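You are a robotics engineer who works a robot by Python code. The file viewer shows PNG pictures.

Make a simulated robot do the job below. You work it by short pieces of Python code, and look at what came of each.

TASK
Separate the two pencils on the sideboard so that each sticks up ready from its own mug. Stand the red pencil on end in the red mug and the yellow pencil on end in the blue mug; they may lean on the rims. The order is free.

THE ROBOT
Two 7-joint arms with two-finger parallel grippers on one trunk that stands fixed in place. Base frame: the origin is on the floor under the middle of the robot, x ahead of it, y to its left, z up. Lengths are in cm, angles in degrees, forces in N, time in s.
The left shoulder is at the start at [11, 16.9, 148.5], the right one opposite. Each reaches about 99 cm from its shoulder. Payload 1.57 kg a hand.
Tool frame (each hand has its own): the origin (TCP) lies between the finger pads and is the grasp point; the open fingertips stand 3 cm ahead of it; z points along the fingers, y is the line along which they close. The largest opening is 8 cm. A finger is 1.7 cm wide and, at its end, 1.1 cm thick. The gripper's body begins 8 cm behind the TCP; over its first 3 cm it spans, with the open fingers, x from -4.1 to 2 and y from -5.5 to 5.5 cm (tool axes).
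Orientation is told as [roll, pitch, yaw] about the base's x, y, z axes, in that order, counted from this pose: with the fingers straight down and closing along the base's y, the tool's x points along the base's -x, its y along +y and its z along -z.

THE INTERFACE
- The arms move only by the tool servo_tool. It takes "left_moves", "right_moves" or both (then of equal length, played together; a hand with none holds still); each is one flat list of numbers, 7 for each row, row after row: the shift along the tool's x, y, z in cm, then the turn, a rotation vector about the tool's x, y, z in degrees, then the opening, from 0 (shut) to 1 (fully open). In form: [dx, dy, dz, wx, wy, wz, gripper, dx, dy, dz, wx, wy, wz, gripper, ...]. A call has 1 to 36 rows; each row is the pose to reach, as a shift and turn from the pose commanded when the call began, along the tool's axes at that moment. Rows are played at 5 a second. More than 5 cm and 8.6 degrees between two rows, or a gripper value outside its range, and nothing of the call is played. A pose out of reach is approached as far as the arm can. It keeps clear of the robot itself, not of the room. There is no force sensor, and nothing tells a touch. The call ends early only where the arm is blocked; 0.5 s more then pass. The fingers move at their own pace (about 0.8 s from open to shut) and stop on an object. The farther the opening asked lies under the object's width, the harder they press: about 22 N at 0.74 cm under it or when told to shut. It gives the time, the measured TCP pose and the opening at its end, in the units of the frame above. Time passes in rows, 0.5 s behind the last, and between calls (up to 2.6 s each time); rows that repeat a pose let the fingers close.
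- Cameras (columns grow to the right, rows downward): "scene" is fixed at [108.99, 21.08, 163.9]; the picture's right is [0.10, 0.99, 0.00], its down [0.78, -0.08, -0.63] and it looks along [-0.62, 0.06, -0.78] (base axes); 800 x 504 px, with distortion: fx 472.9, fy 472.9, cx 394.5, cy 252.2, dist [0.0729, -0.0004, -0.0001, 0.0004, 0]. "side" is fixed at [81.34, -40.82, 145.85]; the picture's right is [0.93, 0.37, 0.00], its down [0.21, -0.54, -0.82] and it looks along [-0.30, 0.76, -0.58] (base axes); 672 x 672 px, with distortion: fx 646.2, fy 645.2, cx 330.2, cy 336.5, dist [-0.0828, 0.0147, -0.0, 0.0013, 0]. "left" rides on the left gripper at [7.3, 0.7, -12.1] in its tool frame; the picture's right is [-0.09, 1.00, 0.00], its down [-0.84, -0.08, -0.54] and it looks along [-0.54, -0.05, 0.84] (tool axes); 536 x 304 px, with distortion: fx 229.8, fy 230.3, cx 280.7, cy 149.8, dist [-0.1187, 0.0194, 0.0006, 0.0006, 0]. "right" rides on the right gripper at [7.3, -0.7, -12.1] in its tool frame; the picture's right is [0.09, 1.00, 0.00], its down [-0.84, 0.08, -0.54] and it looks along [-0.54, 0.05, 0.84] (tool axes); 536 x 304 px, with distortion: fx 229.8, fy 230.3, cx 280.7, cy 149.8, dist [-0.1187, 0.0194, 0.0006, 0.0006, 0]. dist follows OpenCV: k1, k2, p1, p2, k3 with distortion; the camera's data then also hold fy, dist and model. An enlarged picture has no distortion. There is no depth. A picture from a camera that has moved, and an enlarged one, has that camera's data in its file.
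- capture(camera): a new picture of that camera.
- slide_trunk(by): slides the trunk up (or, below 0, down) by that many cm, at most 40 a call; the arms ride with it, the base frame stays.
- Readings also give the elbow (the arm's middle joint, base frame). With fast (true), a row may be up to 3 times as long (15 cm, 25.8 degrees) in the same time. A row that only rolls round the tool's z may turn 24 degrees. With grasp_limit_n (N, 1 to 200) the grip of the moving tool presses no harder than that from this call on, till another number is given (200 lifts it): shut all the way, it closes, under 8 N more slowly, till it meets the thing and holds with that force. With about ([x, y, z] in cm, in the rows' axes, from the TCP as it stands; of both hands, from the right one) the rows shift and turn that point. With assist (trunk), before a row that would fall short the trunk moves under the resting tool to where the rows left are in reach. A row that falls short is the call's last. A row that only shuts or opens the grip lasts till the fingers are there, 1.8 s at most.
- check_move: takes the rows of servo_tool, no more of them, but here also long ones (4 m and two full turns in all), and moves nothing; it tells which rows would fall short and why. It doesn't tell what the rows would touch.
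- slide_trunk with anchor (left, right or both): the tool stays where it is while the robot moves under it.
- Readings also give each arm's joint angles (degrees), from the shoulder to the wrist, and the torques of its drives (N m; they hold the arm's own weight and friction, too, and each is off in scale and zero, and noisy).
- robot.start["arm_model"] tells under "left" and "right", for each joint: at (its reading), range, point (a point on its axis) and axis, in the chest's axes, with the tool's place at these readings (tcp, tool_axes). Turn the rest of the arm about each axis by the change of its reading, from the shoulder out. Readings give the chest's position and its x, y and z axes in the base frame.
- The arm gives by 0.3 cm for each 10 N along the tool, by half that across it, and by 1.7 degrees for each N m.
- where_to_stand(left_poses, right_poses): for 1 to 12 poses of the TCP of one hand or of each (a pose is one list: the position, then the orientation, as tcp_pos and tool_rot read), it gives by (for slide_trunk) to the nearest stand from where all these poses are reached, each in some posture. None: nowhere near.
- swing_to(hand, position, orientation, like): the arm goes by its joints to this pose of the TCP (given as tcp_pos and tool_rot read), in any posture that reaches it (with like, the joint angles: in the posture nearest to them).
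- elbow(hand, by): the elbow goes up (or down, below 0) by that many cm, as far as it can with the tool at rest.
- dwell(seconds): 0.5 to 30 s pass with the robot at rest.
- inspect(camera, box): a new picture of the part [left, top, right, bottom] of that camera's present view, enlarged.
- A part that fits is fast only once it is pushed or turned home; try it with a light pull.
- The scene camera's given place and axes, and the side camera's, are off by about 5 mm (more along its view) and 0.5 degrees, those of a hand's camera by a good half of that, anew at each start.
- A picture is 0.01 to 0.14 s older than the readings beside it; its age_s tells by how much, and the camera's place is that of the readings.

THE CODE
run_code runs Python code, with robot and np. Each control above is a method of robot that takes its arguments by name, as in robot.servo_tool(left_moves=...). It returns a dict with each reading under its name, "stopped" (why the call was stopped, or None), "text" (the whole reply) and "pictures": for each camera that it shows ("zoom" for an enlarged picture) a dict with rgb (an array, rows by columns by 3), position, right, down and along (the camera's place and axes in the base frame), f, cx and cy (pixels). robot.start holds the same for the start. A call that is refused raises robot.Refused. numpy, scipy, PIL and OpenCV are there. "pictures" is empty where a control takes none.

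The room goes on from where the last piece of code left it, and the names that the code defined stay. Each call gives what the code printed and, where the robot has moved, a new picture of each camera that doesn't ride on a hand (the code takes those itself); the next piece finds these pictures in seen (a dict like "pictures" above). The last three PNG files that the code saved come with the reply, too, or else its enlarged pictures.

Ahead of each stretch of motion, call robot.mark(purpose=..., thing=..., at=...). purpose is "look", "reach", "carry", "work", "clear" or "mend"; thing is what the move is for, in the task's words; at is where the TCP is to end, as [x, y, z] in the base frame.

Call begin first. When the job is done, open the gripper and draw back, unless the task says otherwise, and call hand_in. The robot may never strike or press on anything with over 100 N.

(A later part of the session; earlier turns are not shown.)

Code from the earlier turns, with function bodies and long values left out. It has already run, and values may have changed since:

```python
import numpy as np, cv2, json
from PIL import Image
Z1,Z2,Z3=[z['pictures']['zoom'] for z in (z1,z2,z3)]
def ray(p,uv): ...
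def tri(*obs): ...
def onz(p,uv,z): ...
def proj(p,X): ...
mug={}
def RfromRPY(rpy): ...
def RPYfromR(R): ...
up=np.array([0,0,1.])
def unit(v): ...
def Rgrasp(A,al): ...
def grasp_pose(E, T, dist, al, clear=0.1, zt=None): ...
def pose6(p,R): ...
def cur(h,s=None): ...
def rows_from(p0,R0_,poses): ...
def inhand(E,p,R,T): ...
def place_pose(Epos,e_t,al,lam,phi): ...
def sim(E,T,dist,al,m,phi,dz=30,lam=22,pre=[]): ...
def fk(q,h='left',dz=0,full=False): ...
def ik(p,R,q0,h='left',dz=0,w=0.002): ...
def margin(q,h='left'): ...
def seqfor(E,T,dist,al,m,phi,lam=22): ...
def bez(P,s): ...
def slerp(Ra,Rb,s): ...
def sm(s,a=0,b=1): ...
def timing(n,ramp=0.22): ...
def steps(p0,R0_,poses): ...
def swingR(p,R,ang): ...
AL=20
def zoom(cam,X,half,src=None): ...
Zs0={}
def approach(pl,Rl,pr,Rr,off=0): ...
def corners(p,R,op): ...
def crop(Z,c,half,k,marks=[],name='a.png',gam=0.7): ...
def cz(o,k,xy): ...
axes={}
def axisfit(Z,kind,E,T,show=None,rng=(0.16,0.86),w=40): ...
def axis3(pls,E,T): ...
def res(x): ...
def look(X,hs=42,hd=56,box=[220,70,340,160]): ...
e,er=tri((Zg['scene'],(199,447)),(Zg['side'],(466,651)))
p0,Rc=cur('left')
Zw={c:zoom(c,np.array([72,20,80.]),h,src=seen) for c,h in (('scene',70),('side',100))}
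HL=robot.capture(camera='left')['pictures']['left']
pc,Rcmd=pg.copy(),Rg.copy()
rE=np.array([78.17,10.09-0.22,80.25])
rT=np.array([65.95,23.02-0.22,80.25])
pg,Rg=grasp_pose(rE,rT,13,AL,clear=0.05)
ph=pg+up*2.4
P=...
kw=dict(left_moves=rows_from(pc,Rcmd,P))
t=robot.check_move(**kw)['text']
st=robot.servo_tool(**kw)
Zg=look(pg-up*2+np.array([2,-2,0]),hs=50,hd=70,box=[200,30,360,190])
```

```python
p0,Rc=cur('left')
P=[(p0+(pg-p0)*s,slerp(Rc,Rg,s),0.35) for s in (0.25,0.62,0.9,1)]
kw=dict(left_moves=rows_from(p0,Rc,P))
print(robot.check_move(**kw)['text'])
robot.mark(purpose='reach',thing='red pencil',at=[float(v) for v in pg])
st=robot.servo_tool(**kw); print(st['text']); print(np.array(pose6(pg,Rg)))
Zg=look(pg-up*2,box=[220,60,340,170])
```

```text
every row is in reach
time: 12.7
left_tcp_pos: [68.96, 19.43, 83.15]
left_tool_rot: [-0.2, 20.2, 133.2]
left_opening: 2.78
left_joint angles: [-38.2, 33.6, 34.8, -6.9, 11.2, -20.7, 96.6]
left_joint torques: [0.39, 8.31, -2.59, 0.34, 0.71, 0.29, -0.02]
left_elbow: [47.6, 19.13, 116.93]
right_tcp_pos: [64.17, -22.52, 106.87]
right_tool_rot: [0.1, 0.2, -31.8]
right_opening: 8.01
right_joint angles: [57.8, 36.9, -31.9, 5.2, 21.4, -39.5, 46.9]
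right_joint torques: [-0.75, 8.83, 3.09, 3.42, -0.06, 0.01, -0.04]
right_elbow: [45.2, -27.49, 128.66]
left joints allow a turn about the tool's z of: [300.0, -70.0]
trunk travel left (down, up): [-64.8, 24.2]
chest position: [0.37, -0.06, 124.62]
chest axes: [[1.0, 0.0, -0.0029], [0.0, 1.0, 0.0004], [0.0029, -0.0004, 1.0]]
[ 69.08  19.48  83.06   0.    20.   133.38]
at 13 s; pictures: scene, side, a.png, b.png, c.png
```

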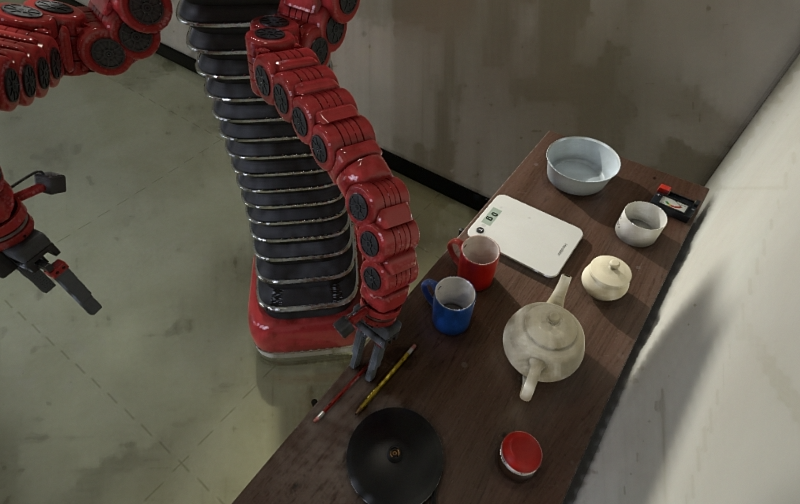

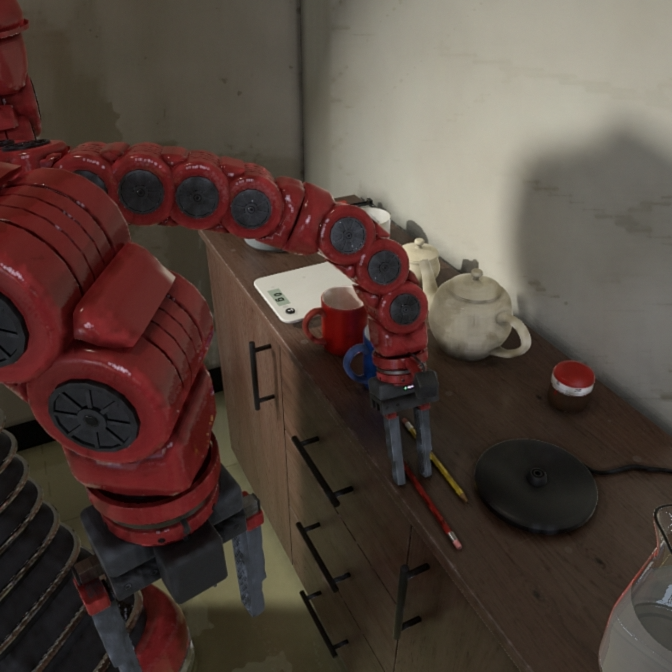

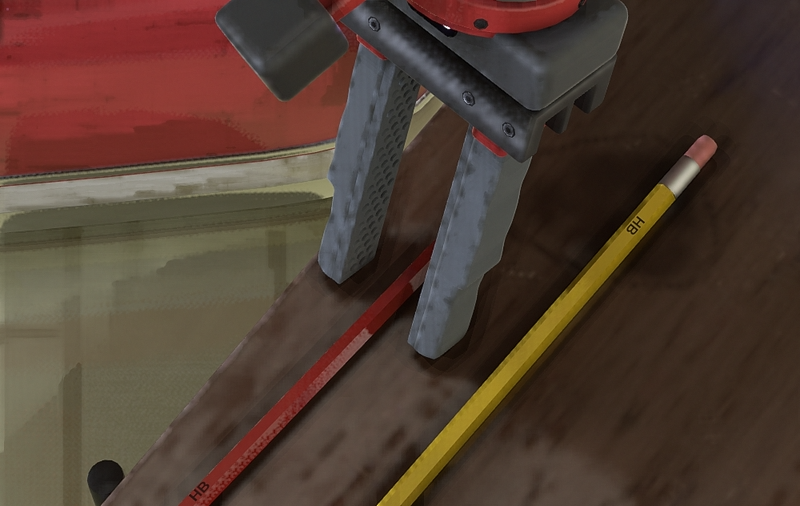

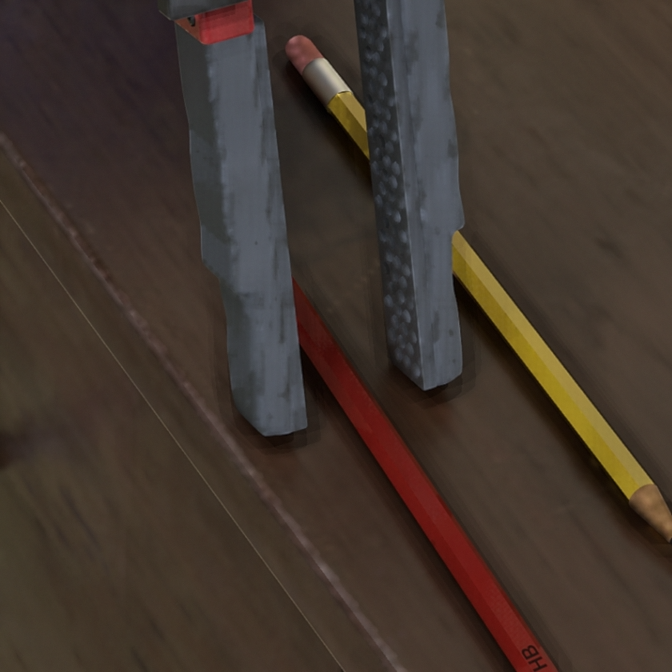

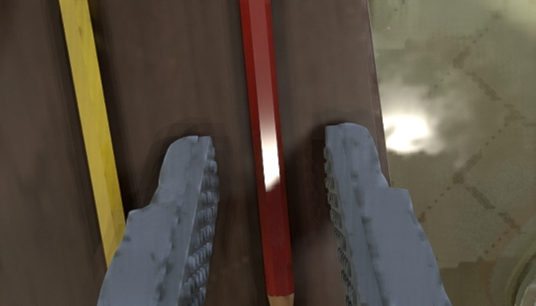

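```python
robot.mark(purpose='reach',thing='red pencil',at=[float(v) for v in pg])
st=robot.servo_tool(left_moves=[0,0,0,0,0,0,0],grasp_limit_n=15); print(st['text'])
Zg=look(pg-up*2+np.array([2,-2,0]),hs=50,hd=70,box=[200,30,360,190])
```

```text
time: 14.0
left_tcp_pos: [68.99, 19.44, 83.15]
left_tool_rot: [0.0, 20.0, 133.1]
left_opening: 0.64
left_joint angles: [-38.0, 33.5, 34.6, -6.8, 11.2, -20.8, 97.0]
left_joint torques: [-0.36, 8.38, -2.52, -0.78, 0.48, -0.83, -0.07]
left_elbow: [47.91, 19.12, 116.86]
right_tcp_pos: [64.21, -22.52, 106.85]
right_tool_rot: [0.1, 0.3, -31.8]
right_opening: 8.01
right_joint angles: [57.7, 36.9, -31.8, 5.2, 21.4, -39.5, 46.8]
right_joint torques: [0.14, 8.43, 2.56, 2.92, -0.06, -0.01, 0.0]
right_elbow: [45.2, -27.49, 128.66]
left joints allow a turn about the tool's z of: [300.0, -70.0]
trunk travel left (down, up): [-64.8, 24.2]
chest position: [0.41, -0.05, 124.61]
chest axes: [[1.0, 0.0, -0.0032], [0.0, 1.0, 0.0004], [0.0032, -0.0004, 1.0]]
at 14 s; pictures: scene, side, a.png, b.png, c.png
```

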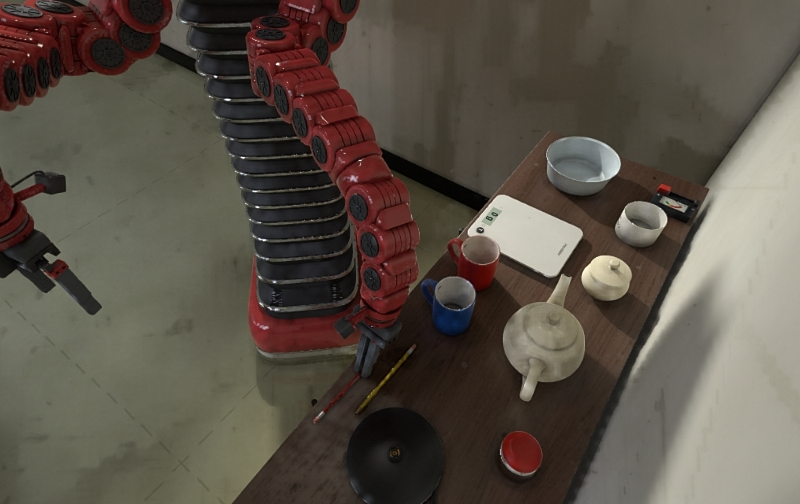

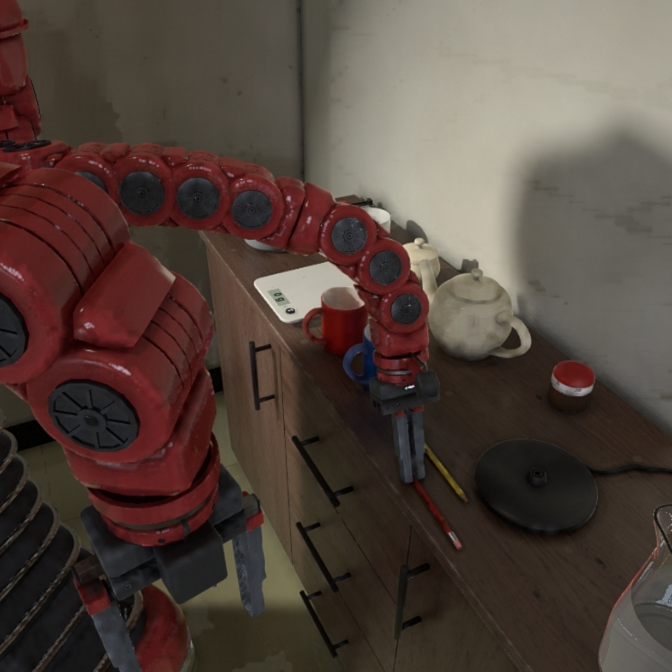

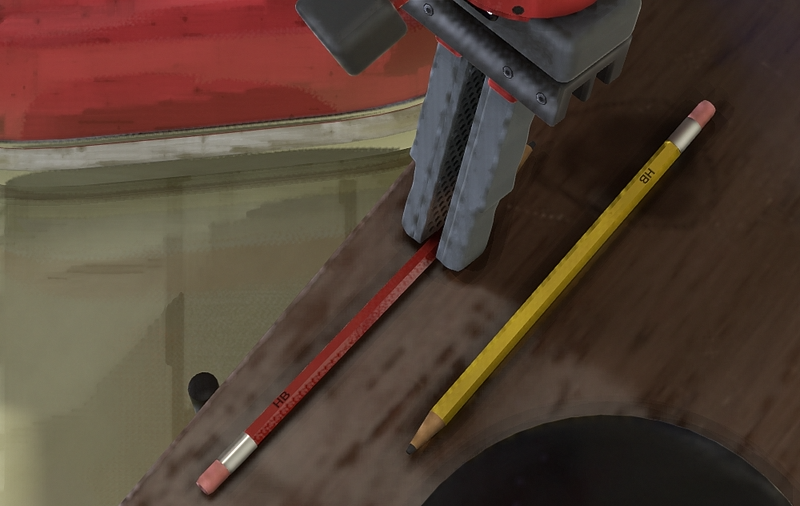

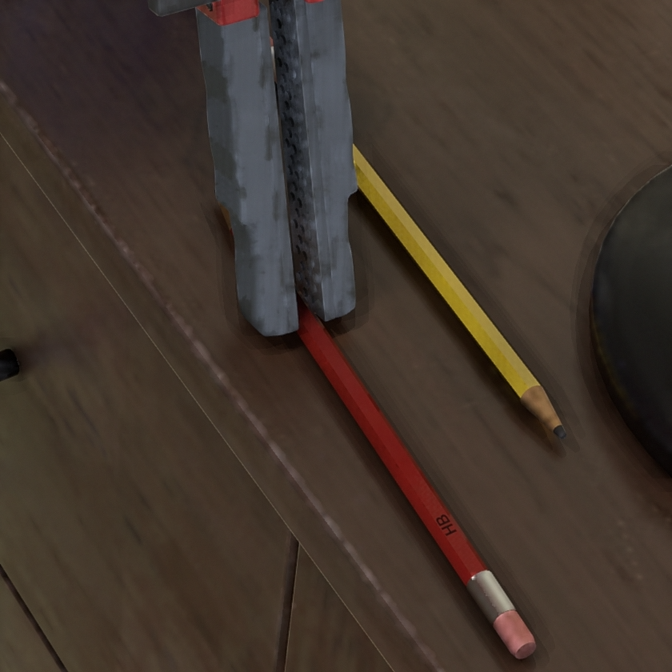

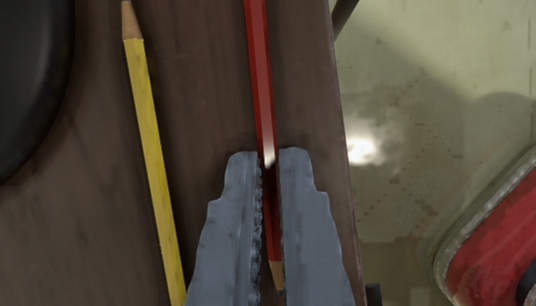

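```python
for uv in [(365,338),(335,344),(410,356)]:
    for z in (79.6,80.0,80.4):
        q=onz(Z3,uv,z); print(uv,z,round(np.hypot(*(q[:2]-mug['blue'][:2])),2),end=' | ')
    print()
for uv in [(378,233),(302,290),(461,303),(385,362)]:
    q=onz(Z3,uv,89.14); print('inner rim r',round(np.hypot(*(q[:2]-mug['blue'][:2])),2))
Image.fromarray(Zs0['left','rm']['rgb']).save('a.png')
p0,Rc=cur('left'); rE=np.array([78.2,9.85,80.37]); rT=np.array([65.95,22.8,80.37])
e_t,a_t=inhand(rE,p0,Rc,rT); print(e_t,a_t)
MR=np.array([50.22,44.62,0]); MB=np.array([60.16,37.53,0])
def uvec(phi): return np.array([np.cos(np.radians(phi)),np.sin(np.radians(phi)),0])
PHI=128
phov,Rhov=place_pose(MR+0.6*uvec(PHI)+up*91.7,e_t,AL,15,PHI)
pend,Rend=place_pose(MR-1.2*uvec(PHI)+up*81.0,e_t,AL,22,PHI)
def carry(s): return bez([p0,p0+up*14+np.array([1,1,0]),phov+np.array([9,-11,1.5]),phov],s),slerp(Rc,Rhov,sm(s,0.08,0.95)),0.0
P=[carry(s) for s in timing(20)]
for p,R,g in P: print(np.array(pose6(p,R)),'end',p+R@e_t)
print(steps(p0,Rc,P))
print(robot.check_move(left_moves=rows_from(p0,Rc,P+[((phov+pend)/2,slerp(Rhov,Rend,.5),0),(pend,Rend,0),(pend-Rend[:,2]*6,Rend,0)]))['text'])
```

```text
(365, 338) 79.6 3.63 | (365, 338) 80.0 3.37 | (365, 338) 80.4 3.11 | 
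(335, 344) 79.6 3.47 | (335, 344) 80.0 3.25 | (335, 344) 80.4 3.04 | 
(410, 356) 79.6 3.62 | (410, 356) 80.0 3.4 | (410, 356) 80.4 3.19 | 
inner rim r 3.46
inner rim r 3.74
inner rim r 3.68
inner rim r 3.78
[11.54 -0.17  7.16] [ 0.94 -0.01  0.34]
[ 69.02  19.48  83.59   0.    20.   133.1 ] end [78.23  9.89 80.81]
[ 69.05  19.63  84.84   0.    20.   133.1 ] end [78.26 10.04 82.06]
[ 68.97  19.99  86.71  -0.    19.98 133.1 ] end [78.18 10.4  83.92]
[ 68.68  20.63  88.89  -0.05  18.86 133.02] end [77.84 11.08 85.84]
[ 68.15  21.54  91.07  -0.18  15.93 132.81] end [77.18 12.08 87.36]
[ 67.43  22.65  93.14  -0.35  11.5  132.51] end [76.19 13.4  88.43]
[ 66.51  23.94  95.08  -0.53   5.85 132.16] end [74.89 15.05 89.13]
[ 65.44  25.41  96.87  -0.69  -0.73 131.77] end [73.26 17.04 89.57]
[ 64.22  27.02  98.52  -0.82  -7.97 131.36] end [71.32 19.37 89.84]
[ 62.87  28.76 100.02  -0.9  -15.56 130.93] end [69.11 22.   90.03]
[ 61.42  30.61 101.35  -0.92 -23.22 130.49] end [66.69 24.87 90.22]
[ 59.88  32.54 102.51  -0.88 -30.67 130.04] end [64.13 27.91 90.46]
[ 58.27  34.53 103.48  -0.77 -37.62 129.58] end [61.52 31.02 90.77]
[ 56.62  36.57 104.27  -0.6  -43.78 129.11] end [58.94 34.1  91.12]
[ 54.94  38.63 104.86  -0.39 -48.87 128.66] end [56.49 37.05 91.46]
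[ 53.25  40.7  105.24  -0.17 -52.59 128.28] end [54.22 39.78 91.72]
[ 51.65  42.65 105.41  -0.03 -54.6  128.05] end [52.32 42.09 91.85]
[ 50.37  44.22 105.39   0.   -55.   128.  ] end [50.97 43.73 91.83]
[ 49.54  45.23 105.31   0.   -55.   128.  ] end [50.14 44.74 91.74]
[ 49.25  45.58 105.26   0.   -55.   128.  ] end [49.85 45.09 91.7 ]
(np.float64(2.74), np.float64(7.68))
every row is in reach
at 14 s; pictures: scene, side, a.png
```

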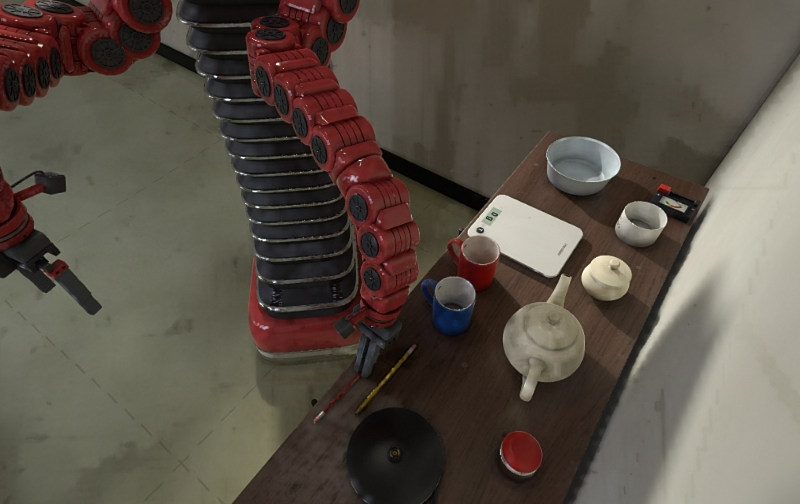

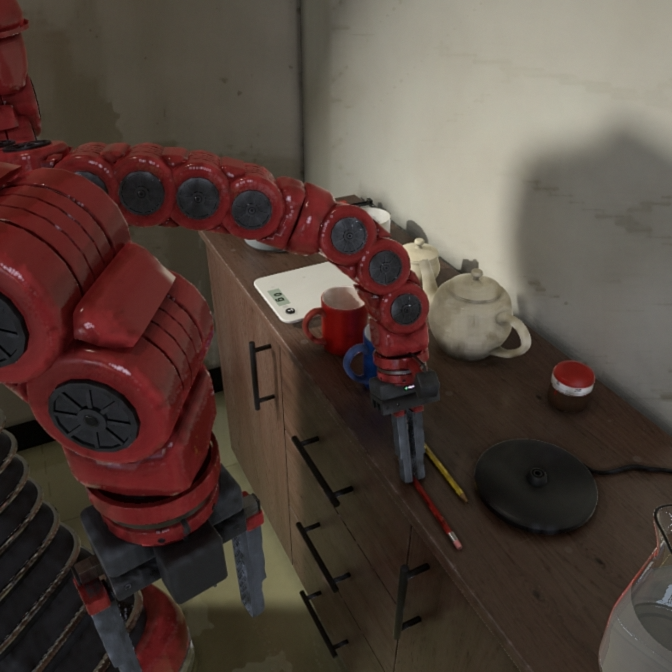

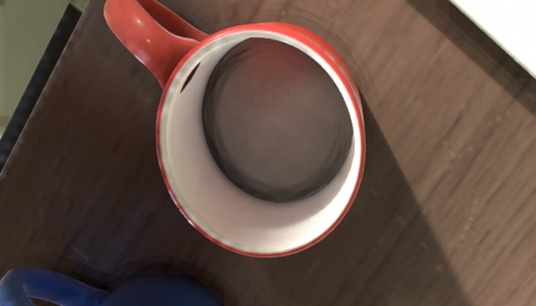

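```python
def carry(s): return bez([p0,p0+up*16+np.array([1.5,1.5,0]),phov+np.array([8,-9,6]),phov],s),slerp(Rc,Rhov,sm(s,0.1,1.0)),0.0
P=[carry(s) for s in timing(20)]
for p,R,g in P[::2]: print(np.array(pose6(p,R)),'end',p+R@e_t)
print(steps(p0,Rc,P))
t=robot.check_move(left_moves=rows_from(p0,Rc,P+[((phov+pend)/2,slerp(Rhov,Rend,.5),0),(pend,Rend,0),(pend-Rend[:,2]*6,Rend,0)]))['text'];print(t)
if t.startswith('every row'):
    robot.mark(purpose='carry',thing='red pencil',at=[float(v) for v in pend])
    st=robot.servo_tool(left_moves=rows_from(p0,Rc,P)); print(st['text']); print(np.array(pose6(phov,Rhov)))
    Zg={c:zoom(c,MR+up*96,h) for c,h in (('scene',65),('side',95))}
    Zg['left']=robot.capture(camera='left')['pictures']['left']
    Image.fromarray(Zg['scene']['rgb']).save('a.png');Image.fromarray(Zg['side']['rgb']).save('b.png');Image.fromarray(Zg['left']['rgb']).resize((1072,608),Image.LANCZOS).save('c.png')
```

```text
[ 69.03  19.49  83.66   0.    20.   133.1 ] end [78.24  9.9  80.88]
[ 69.06  20.14  87.23   0.    20.   133.1 ] end [78.27 10.55 84.45]
[ 68.25  21.93  92.29  -0.12  17.28 132.9 ] end [77.34 12.42 88.88]
[ 66.53  24.59  96.91  -0.44   8.59 132.33] end [75.1  15.51 91.56]
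[ 64.1   27.88 100.82  -0.75  -4.09 131.58] end [71.6  19.83 92.86]
[ 61.17  31.6  103.86  -0.91 -18.68 130.76] end [67.03 25.24 93.39]
[ 57.93  35.52 105.9   -0.85 -33.1  129.89] end [61.84 31.28 93.6 ]
[ 54.6   39.46 106.8   -0.54 -45.28 128.98] end [56.7  37.25 93.56]
[ 51.45  43.09 106.43  -0.14 -53.03 128.23] end [52.35 42.25 92.9 ]
[ 49.5   45.3  105.45  -0.   -54.97 128.  ] end [50.11 44.8  91.88]
(np.float64(2.83), np.float64(7.42))
every row is in reach
time: 20.3
left_tcp_pos: [49.35, 45.57, 105.19]
left_tool_rot: [-0.3, -55.2, 128.1]
left_opening: 0.64
left_joint angles: [-45.5, 30.1, 36.3, 3.0, -57.1, -35.2, 86.1]
left_joint torques: [0.18, 7.25, -0.66, 2.26, -1.43, -0.05, -0.03]
left_elbow: [46.66, 16.68, 118.48]
right_tcp_pos: [64.23, -22.5, 106.87]
right_tool_rot: [0.1, 0.3, -31.8]
right_opening: 8.01
right_joint angles: [57.2, 36.5, -31.6, 5.6, 20.3, -40.0, 46.8]
right_joint torques: [0.03, 8.42, 2.68, 3.71, -0.02, -0.04, -0.01]
right_elbow: [45.31, -27.27, 128.15]
left joints allow a turn about the tool's z of: [260.0, -90.0]
trunk travel left (down, up): [-64.8, 24.2]
chest position: [0.57, -0.03, 124.44]
chest axes: [[1.0, 0.0, -0.0033], [0.0, 1.0, 0.0003], [0.0033, -0.0003, 1.0]]
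[ 49.25  45.58 105.26   0.   -55.   128.  ]
at 20 s; pictures: scene, side, a.png, b.png, c.png
```

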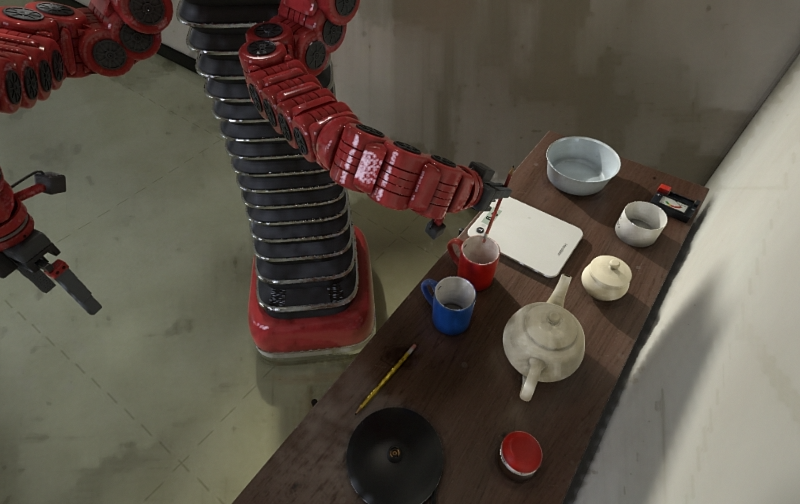

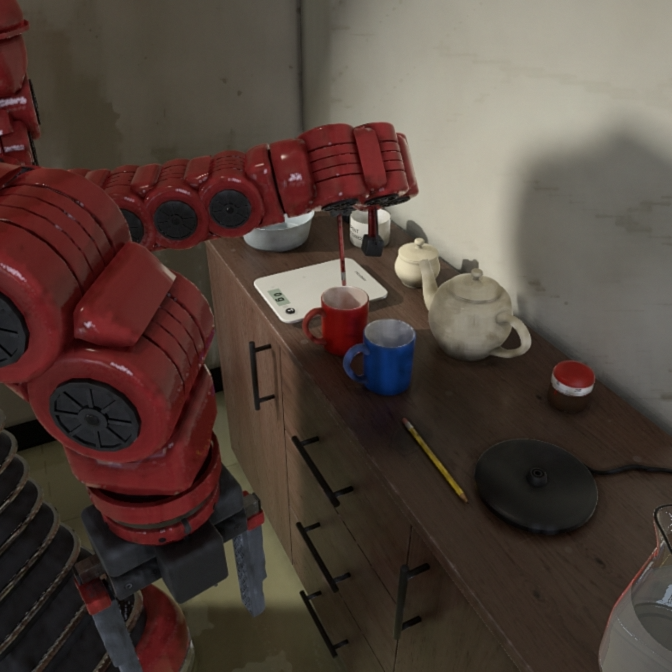

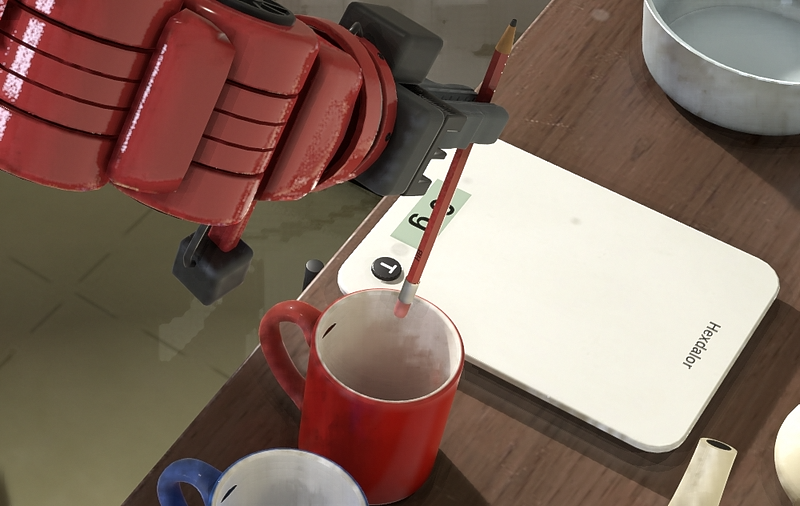

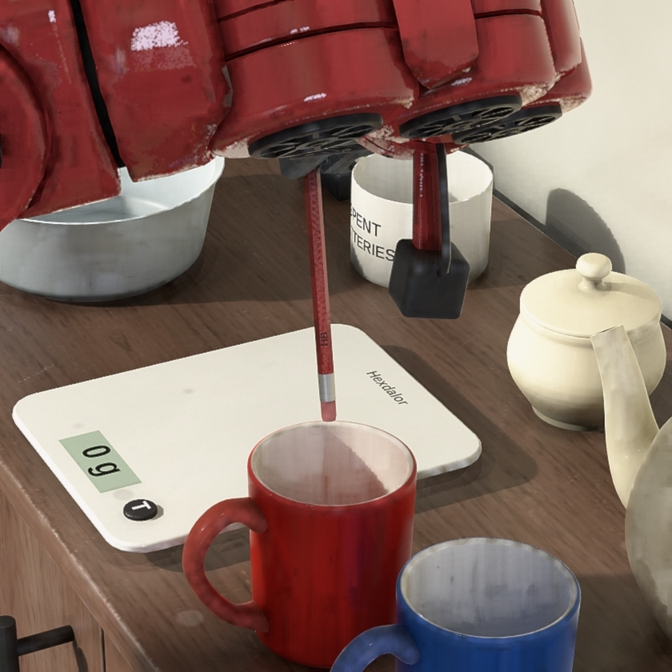

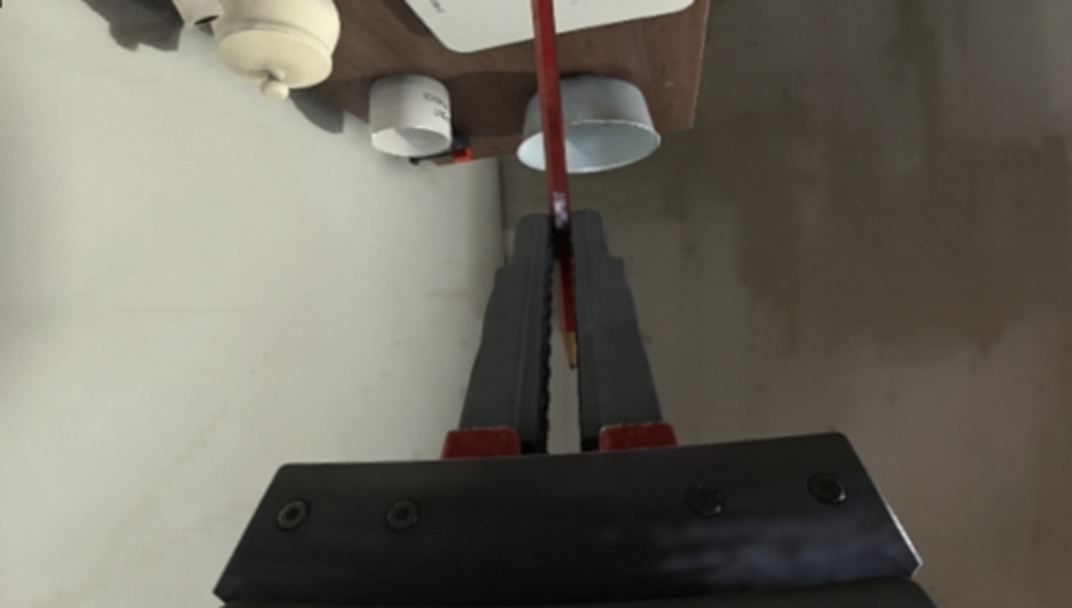

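```python
p0,Rc=cur('left')
e,er=tri((Zg['scene'],(401,315)),(Zg['side'],(329,419))); print('end (cam)',e,er,'pred',p0+Rc@e_t,'mug',mug['red'])
for c in ('scene','side'):
    a=np.linspace(0,2*np.pi,40); m=mug['red']
    v=Zg[c]['rgb'].copy()
    for u_,v_ in proj(Zg[c],np.stack([m[0]+m[3]*np.cos(a),m[1]+m[3]*np.sin(a),0*a+m[2]],1)): cv2.circle(v,(int(round(u_)),int(round(v_))),1,(0,255,0),-1)
    Image.fromarray(v).save(c+'.png')
d=e-(p0+Rc@e_t); print('cam-robot',d)
Mr=np.array([mug['red'][0]-d[0],mug['red'][1]-d[1],0]); rimz=mug['red'][2]-d[2]; print(Mr,rimz)
def ins(s,E0,M,phi,zend,lam0,lam1,e_t,al,back=1.2):
    E=bez([E0,E0-up*5,M-back*uvec(phi)*0.8+up*(zend+3),M-back*uvec(phi)+up*zend],s)
    p,R=place_pose(E,e_t,al,lam0+(lam1-lam0)*s,phi); return p,R,0.0
P=[ins(s,p0+Rc@e_t,Mr,PHI,80.7,15,23,e_t,AL) for s in timing(10,0.35)]
for p,R,g in P:
    E=p+R@e_t; a=R@a_t; q=E+a*(rimz-E[2])/a[2]
    print(np.array(pose6(p,R)),'end',E,'at rim',round((q-Mr)@uvec(PHI),2),'cam',p+R@np.array([7.3,.7,-12.1]),'corner z',round((p+R@np.array([.85,0,3]))[2],2))
print(robot.check_move(left_moves=rows_from(p0,Rc,P))['text'])
```

```text
end (cam) [49.83 45.26 91.12] [0.21, 0.21] pred [49.95 45.14 91.63] mug [50.22 44.84 89.13  3.9 ]
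cam-robot [-0.12  0.12 -0.51]
[50.34 44.72  0.  ] 89.64177385982813
[ 49.32  45.67 104.74   0.   -54.76 128.  ] end [49.96 45.14 91.19] at rim 0.15 cam [ 57.45  34.13 105.76] corner z 102.32
[ 49.25  45.76 103.56   0.   -54.1  128.  ] end [49.99 45.1  90.01] at rim 0.41 cam [ 57.37  34.23 104.74] corner z 101.11
[ 49.22  45.81 101.97   0.   -53.14 128.  ] end [50.09 44.98 88.44] at rim 0.72 cam [ 57.32  34.3  103.39] corner z 99.49
[ 49.23  45.81 100.36   0.   -52.07 128.  ] end [50.26 44.77 86.86] at rim 0.99 cam [ 57.32  34.32 102.04] corner z 97.85
[ 49.28  45.76  98.89   0.   -51.   128.  ] end [50.46 44.53 85.41] at rim 1.23 cam [ 57.34  34.3  100.83] corner z 96.34
[ 49.33  45.71  97.52   0.   -49.93 128.  ] end [50.67 44.27 84.08] at rim 1.48 cam [57.38 34.28 99.72] corner z 94.94
[ 49.37  45.67  96.22   0.   -48.86 128.  ] end [50.86 44.04 82.81] at rim 1.78 cam [57.39 34.27 98.68] corner z 93.6
[ 49.37  45.68  95.08   0.   -47.9  128.  ] end [51.   43.87 81.72] at rim 2.14 cam [57.36 34.32 97.78] corner z 92.44
[ 49.34  45.72  94.3    0.   -47.24 128.  ] end [51.06 43.79 80.97] at rim 2.46 cam [57.31 34.38 97.16] corner z 91.64
[ 49.32  45.75  94.02   0.   -47.   128.  ] end [51.08 43.77 80.7 ] at rim 2.6 cam [57.28 34.42 96.94] corner z 91.36
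every row is in reach
at 20 s; pictures: scene, side, scene.png, side.png
```

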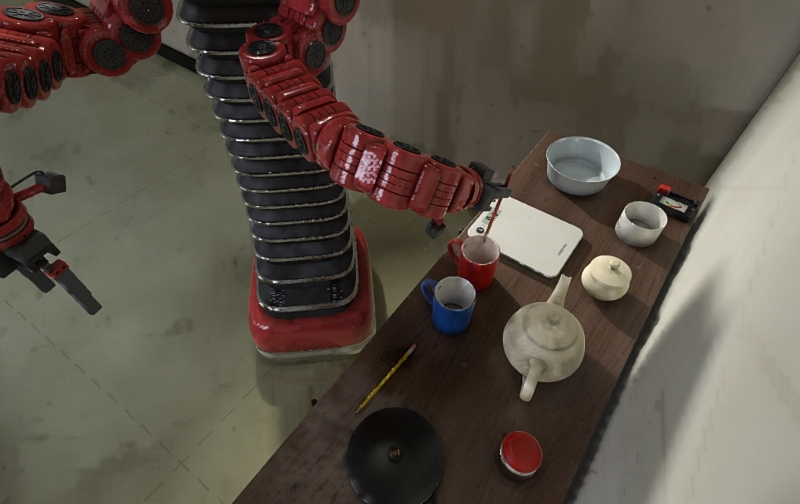

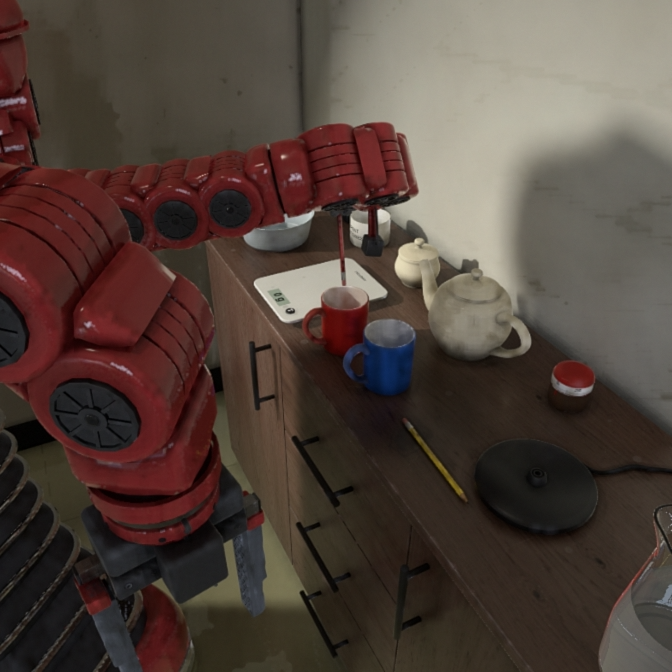

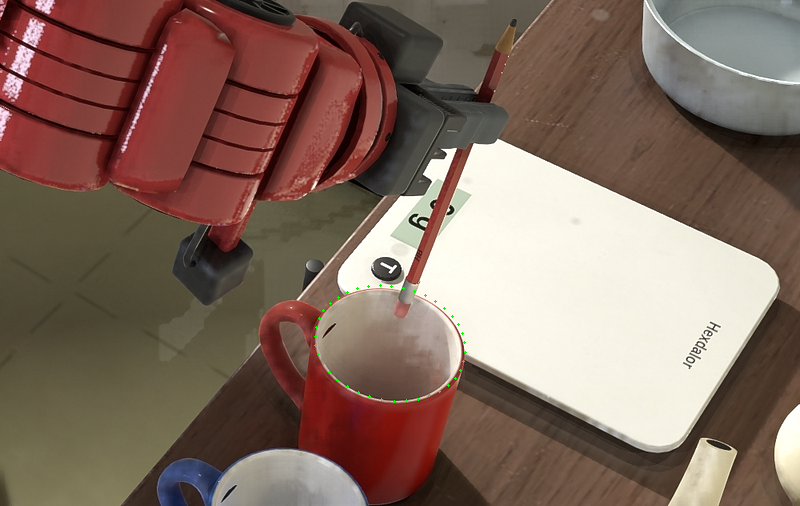

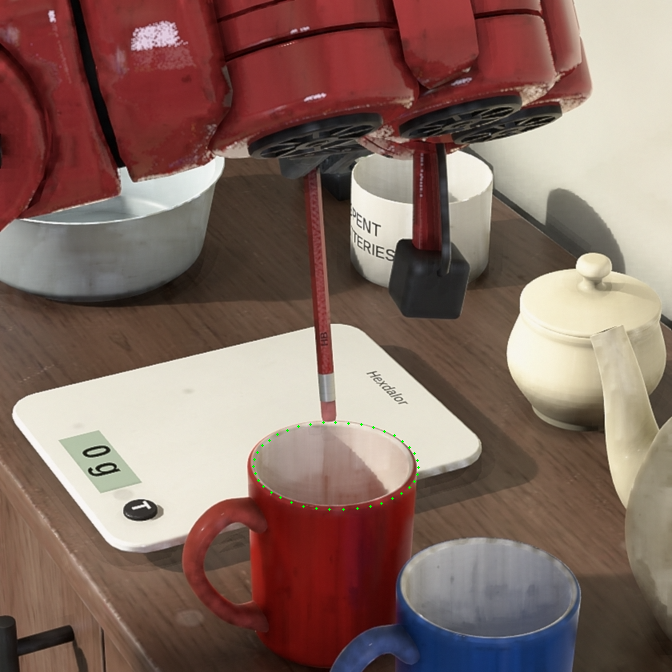

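```python
P=[ins(s,p0+Rc@e_t,Mr,PHI,80.75,15,23,e_t,AL) for s in timing(10,0.35)]
robot.mark(purpose='carry',thing='red pencil',at=[float(v) for v in P[-1][0]])
st=robot.servo_tool(left_moves=rows_from(p0,Rc,P)); print(st['text']); print(np.array(pose6(*P[-1][:2])))
def look2(X,hs=50,hd=75):
    Z={c:zoom(c,X,h) for c,h in (('scene',hs),('side',hd))}
    Z['left']=robot.capture(camera='left')['pictures']['left']
    Image.fromarray(Z['scene']['rgb']).save('a.png');Image.fromarray(Z['side']['rgb']).save('b.png');Image.fromarray(Z['left']['rgb']).resize((1072,608),Image.LANCZOS).save('c.png')
    return Z
Zg=look2(MR+up*90)
```

```text
time: 22.8
left_tcp_pos: [49.23, 45.77, 94.05]
left_tool_rot: [0.1, -46.9, 128.0]
left_opening: 0.64
left_joint angles: [-40.9, 18.9, 36.7, 8.2, -16.4, -39.2, 89.8]
left_joint torques: [0.51, 7.86, 3.24, 0.71, -0.69, 0.18, -0.02]
left_elbow: [43.94, 21.1, 109.19]
right_tcp_pos: [64.2, -22.51, 106.89]
right_tool_rot: [0.1, 0.2, -31.8]
right_opening: 8.01
right_joint angles: [57.6, 37.1, -31.7, 5.1, 21.9, -39.4, 46.8]
right_joint torques: [-0.4, 8.28, 3.02, 3.55, 0.01, -0.05, -0.04]
right_elbow: [45.4, -27.16, 128.76]
left joints allow a turn about the tool's z of: [260.0, -80.0]
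trunk travel left (down, up): [-64.3, 24.7]
chest position: [0.41, 0.06, 124.39]
chest axes: [[1.0, 0.0001, -0.0028], [-0.0001, 1.0, 0.0004], [0.0028, -0.0004, 1.0]]
[ 49.32  45.75  94.07   0.   -47.   128.  ]
at 23 s; pictures: scene, side, a.png, b.png, c.png
```

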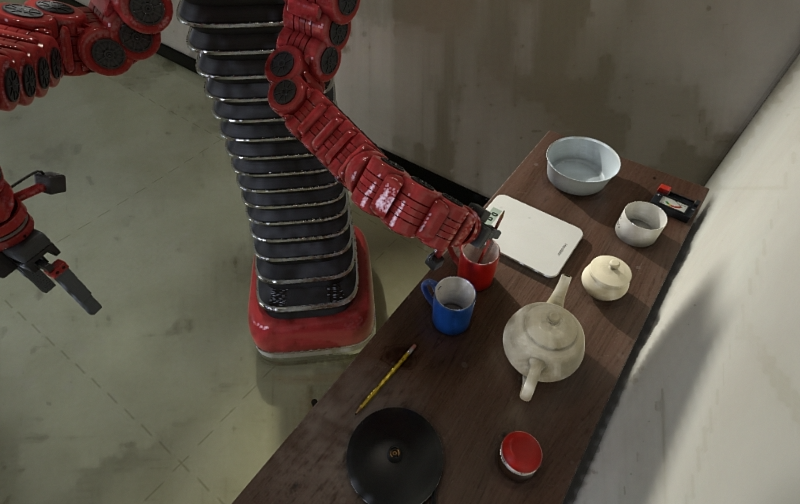

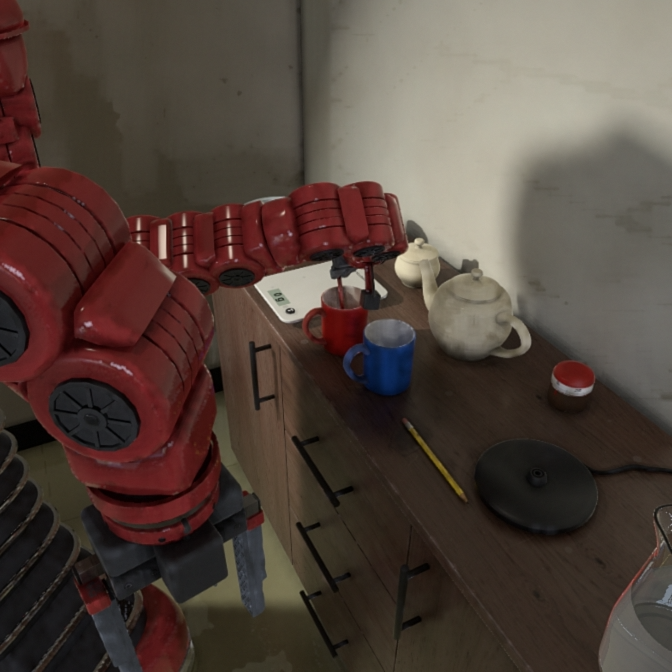

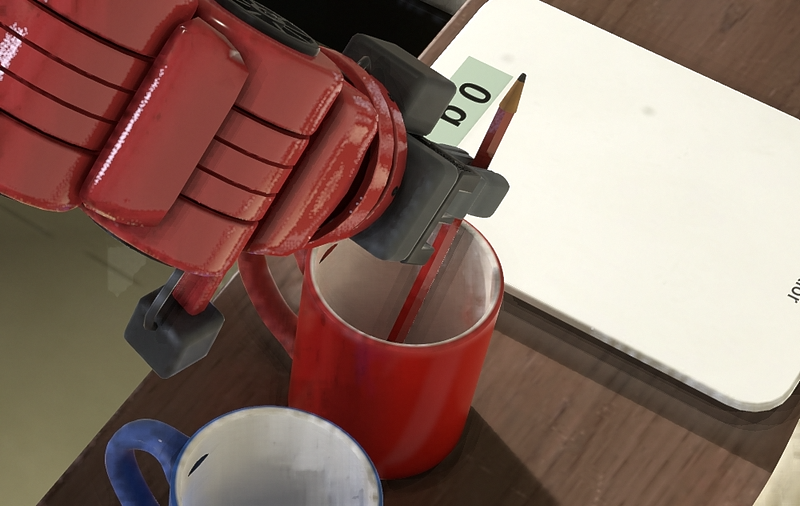

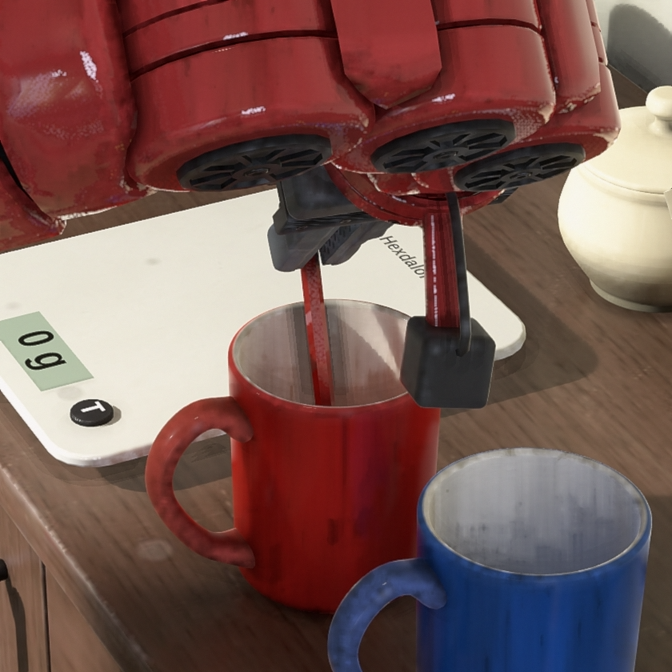

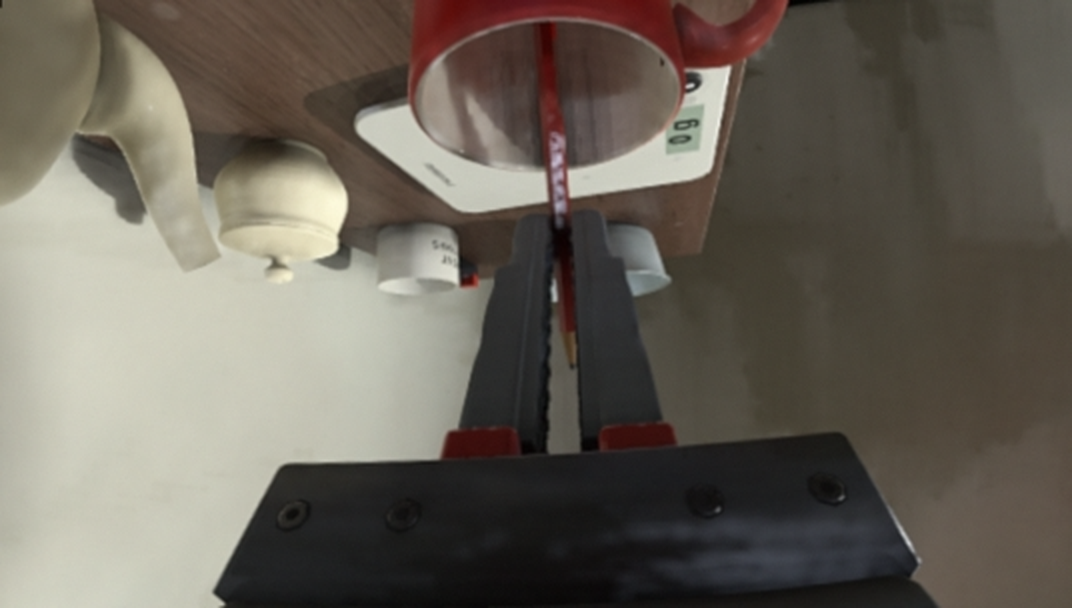

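```python
ZT=80.0; AL2=20
p0,Rc=cur('left')
yE=np.array([65.45,29.45,80.37]); yT=np.array([77.78,17.13,80.37])
pg,Rg=grasp_pose(yT,yE,13,AL2,clear=0.03); ph=pg+up*2.6
e2,a2=inhand(yT,pg,Rg,yE)
def back(s): return bez([p0,p0-Rc[:,2]*9+up*1,ph+np.array([-1,1,13]),ph],s),slerp(Rc,Rg,sm(s,0.08,0.92)),0.35
B=[back(s) for s in timing(17)]
print(steps(p0,Rc,B))
def hull(R,p):
    pts=[[x,y,3] for x in(-.85,.85) for y in(-2.5,0,2.5)]+[[x,y,z] for x in(-4.1,2) for y in(-5.5,-2.5,0,2.5,5.5) for z in(-8,-11)]+[[7.3+a,.7+b,-12.1+c] for a in(-2,2) for b in(-2,2) for c in(-2.5,1.5)]
    return p+np.array(pts)@R.T
def mugclear(P):
    o=[]
    for p,R,g in P:
        H=hull(R,p); o.append(round(float(min(np.min(np.hypot(np.maximum(0,np.hypot(*(H[:,:2]-M[:2]).T)-3.9),np.maximum(0,H[:,2]-89.7))) for M in (MR,MB))),1))
    return o
print(mugclear(B+[(pg,Rg,0)]))
MB=np.array([60.26,37.6,0])
for phi in (95,105,115,122):
    ph2,Rh2=place_pose(MB+0.6*uvec(phi)+up*91.7,e2,AL2,15,phi)
    Cc=[(bez([pg,pg+up*13+np.array([1,-1,0]),ph2+np.array([3,-4,3]),ph2],s),slerp(Rg,Rh2,sm(s,0.1,1)),0) for s in np.linspace(0,1,11)[1:]]
    I=[ins(s,ph2+Rh2@e2,MB,phi,80.65,15,23,e2,AL2) for s in (.25,.5,.75,1)]
    W=[(I[-1][0]-I[-1][1][:,2]*6+up*2,I[-1][1],.35)]
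    print(phi,robot.check_move(left_moves=rows_from(p0,Rc,B+[(pg,Rg,0)]+Cc+I+W))['text'])
```

```text
(np.float64(2.5), np.float64(8.36))
[2.0, 2.8, 3.8, 4.6, 5.1, 5.4, 5.2, 4.9, 4.3, 3.7, 4.1, 5.6, 7.4, 6.6, 5.1, 4.1, 3.8, 3.2]
95 every row is in reach
105 every row is in reach
115 every row is in reach
122 every row is in reach
at 23 s; pictures: scene, side
```

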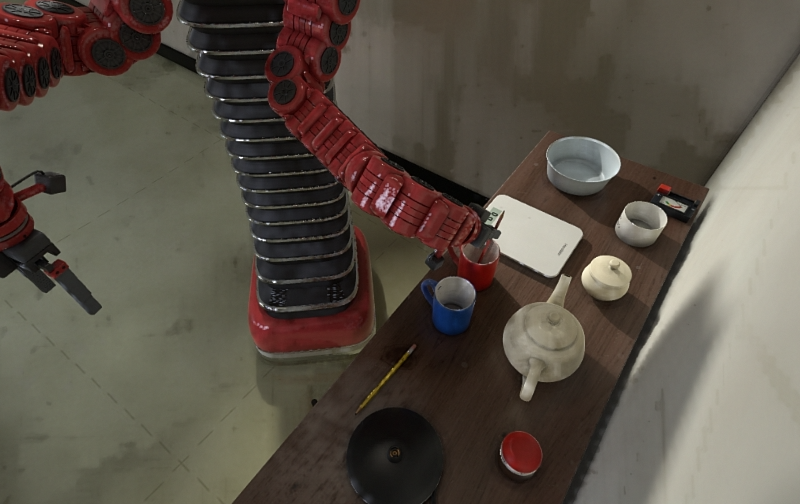

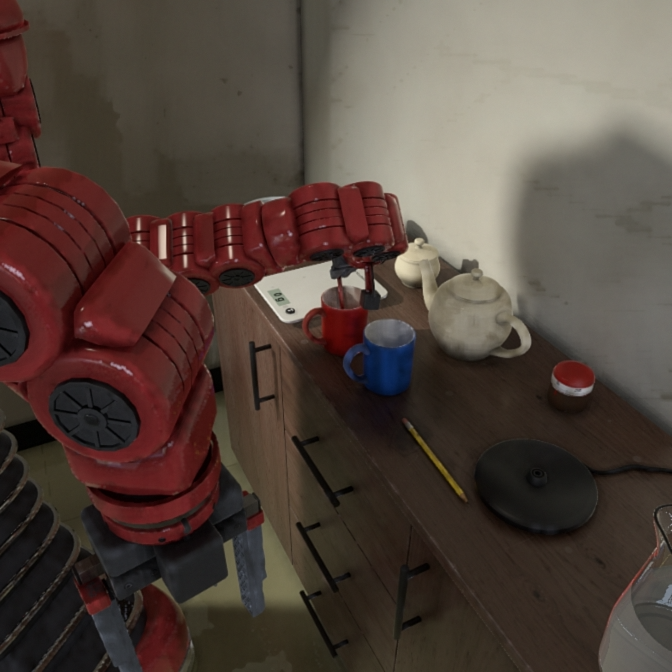

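```python
robot.mark(purpose='clear',thing='red pencil',at=[float(v) for v in p0])
st=robot.servo_tool(left_moves=[0,0,0,0,0,0,0.35]); print(st['left_tcp_pos'],st['left_opening'],st['time'])
Zg=look2(MR+up*90)
```

```text
[49.23, 45.78, 93.94] 2.74 23.3
at 23 s; pictures: scene, side, a.png, b.png, c.png
```

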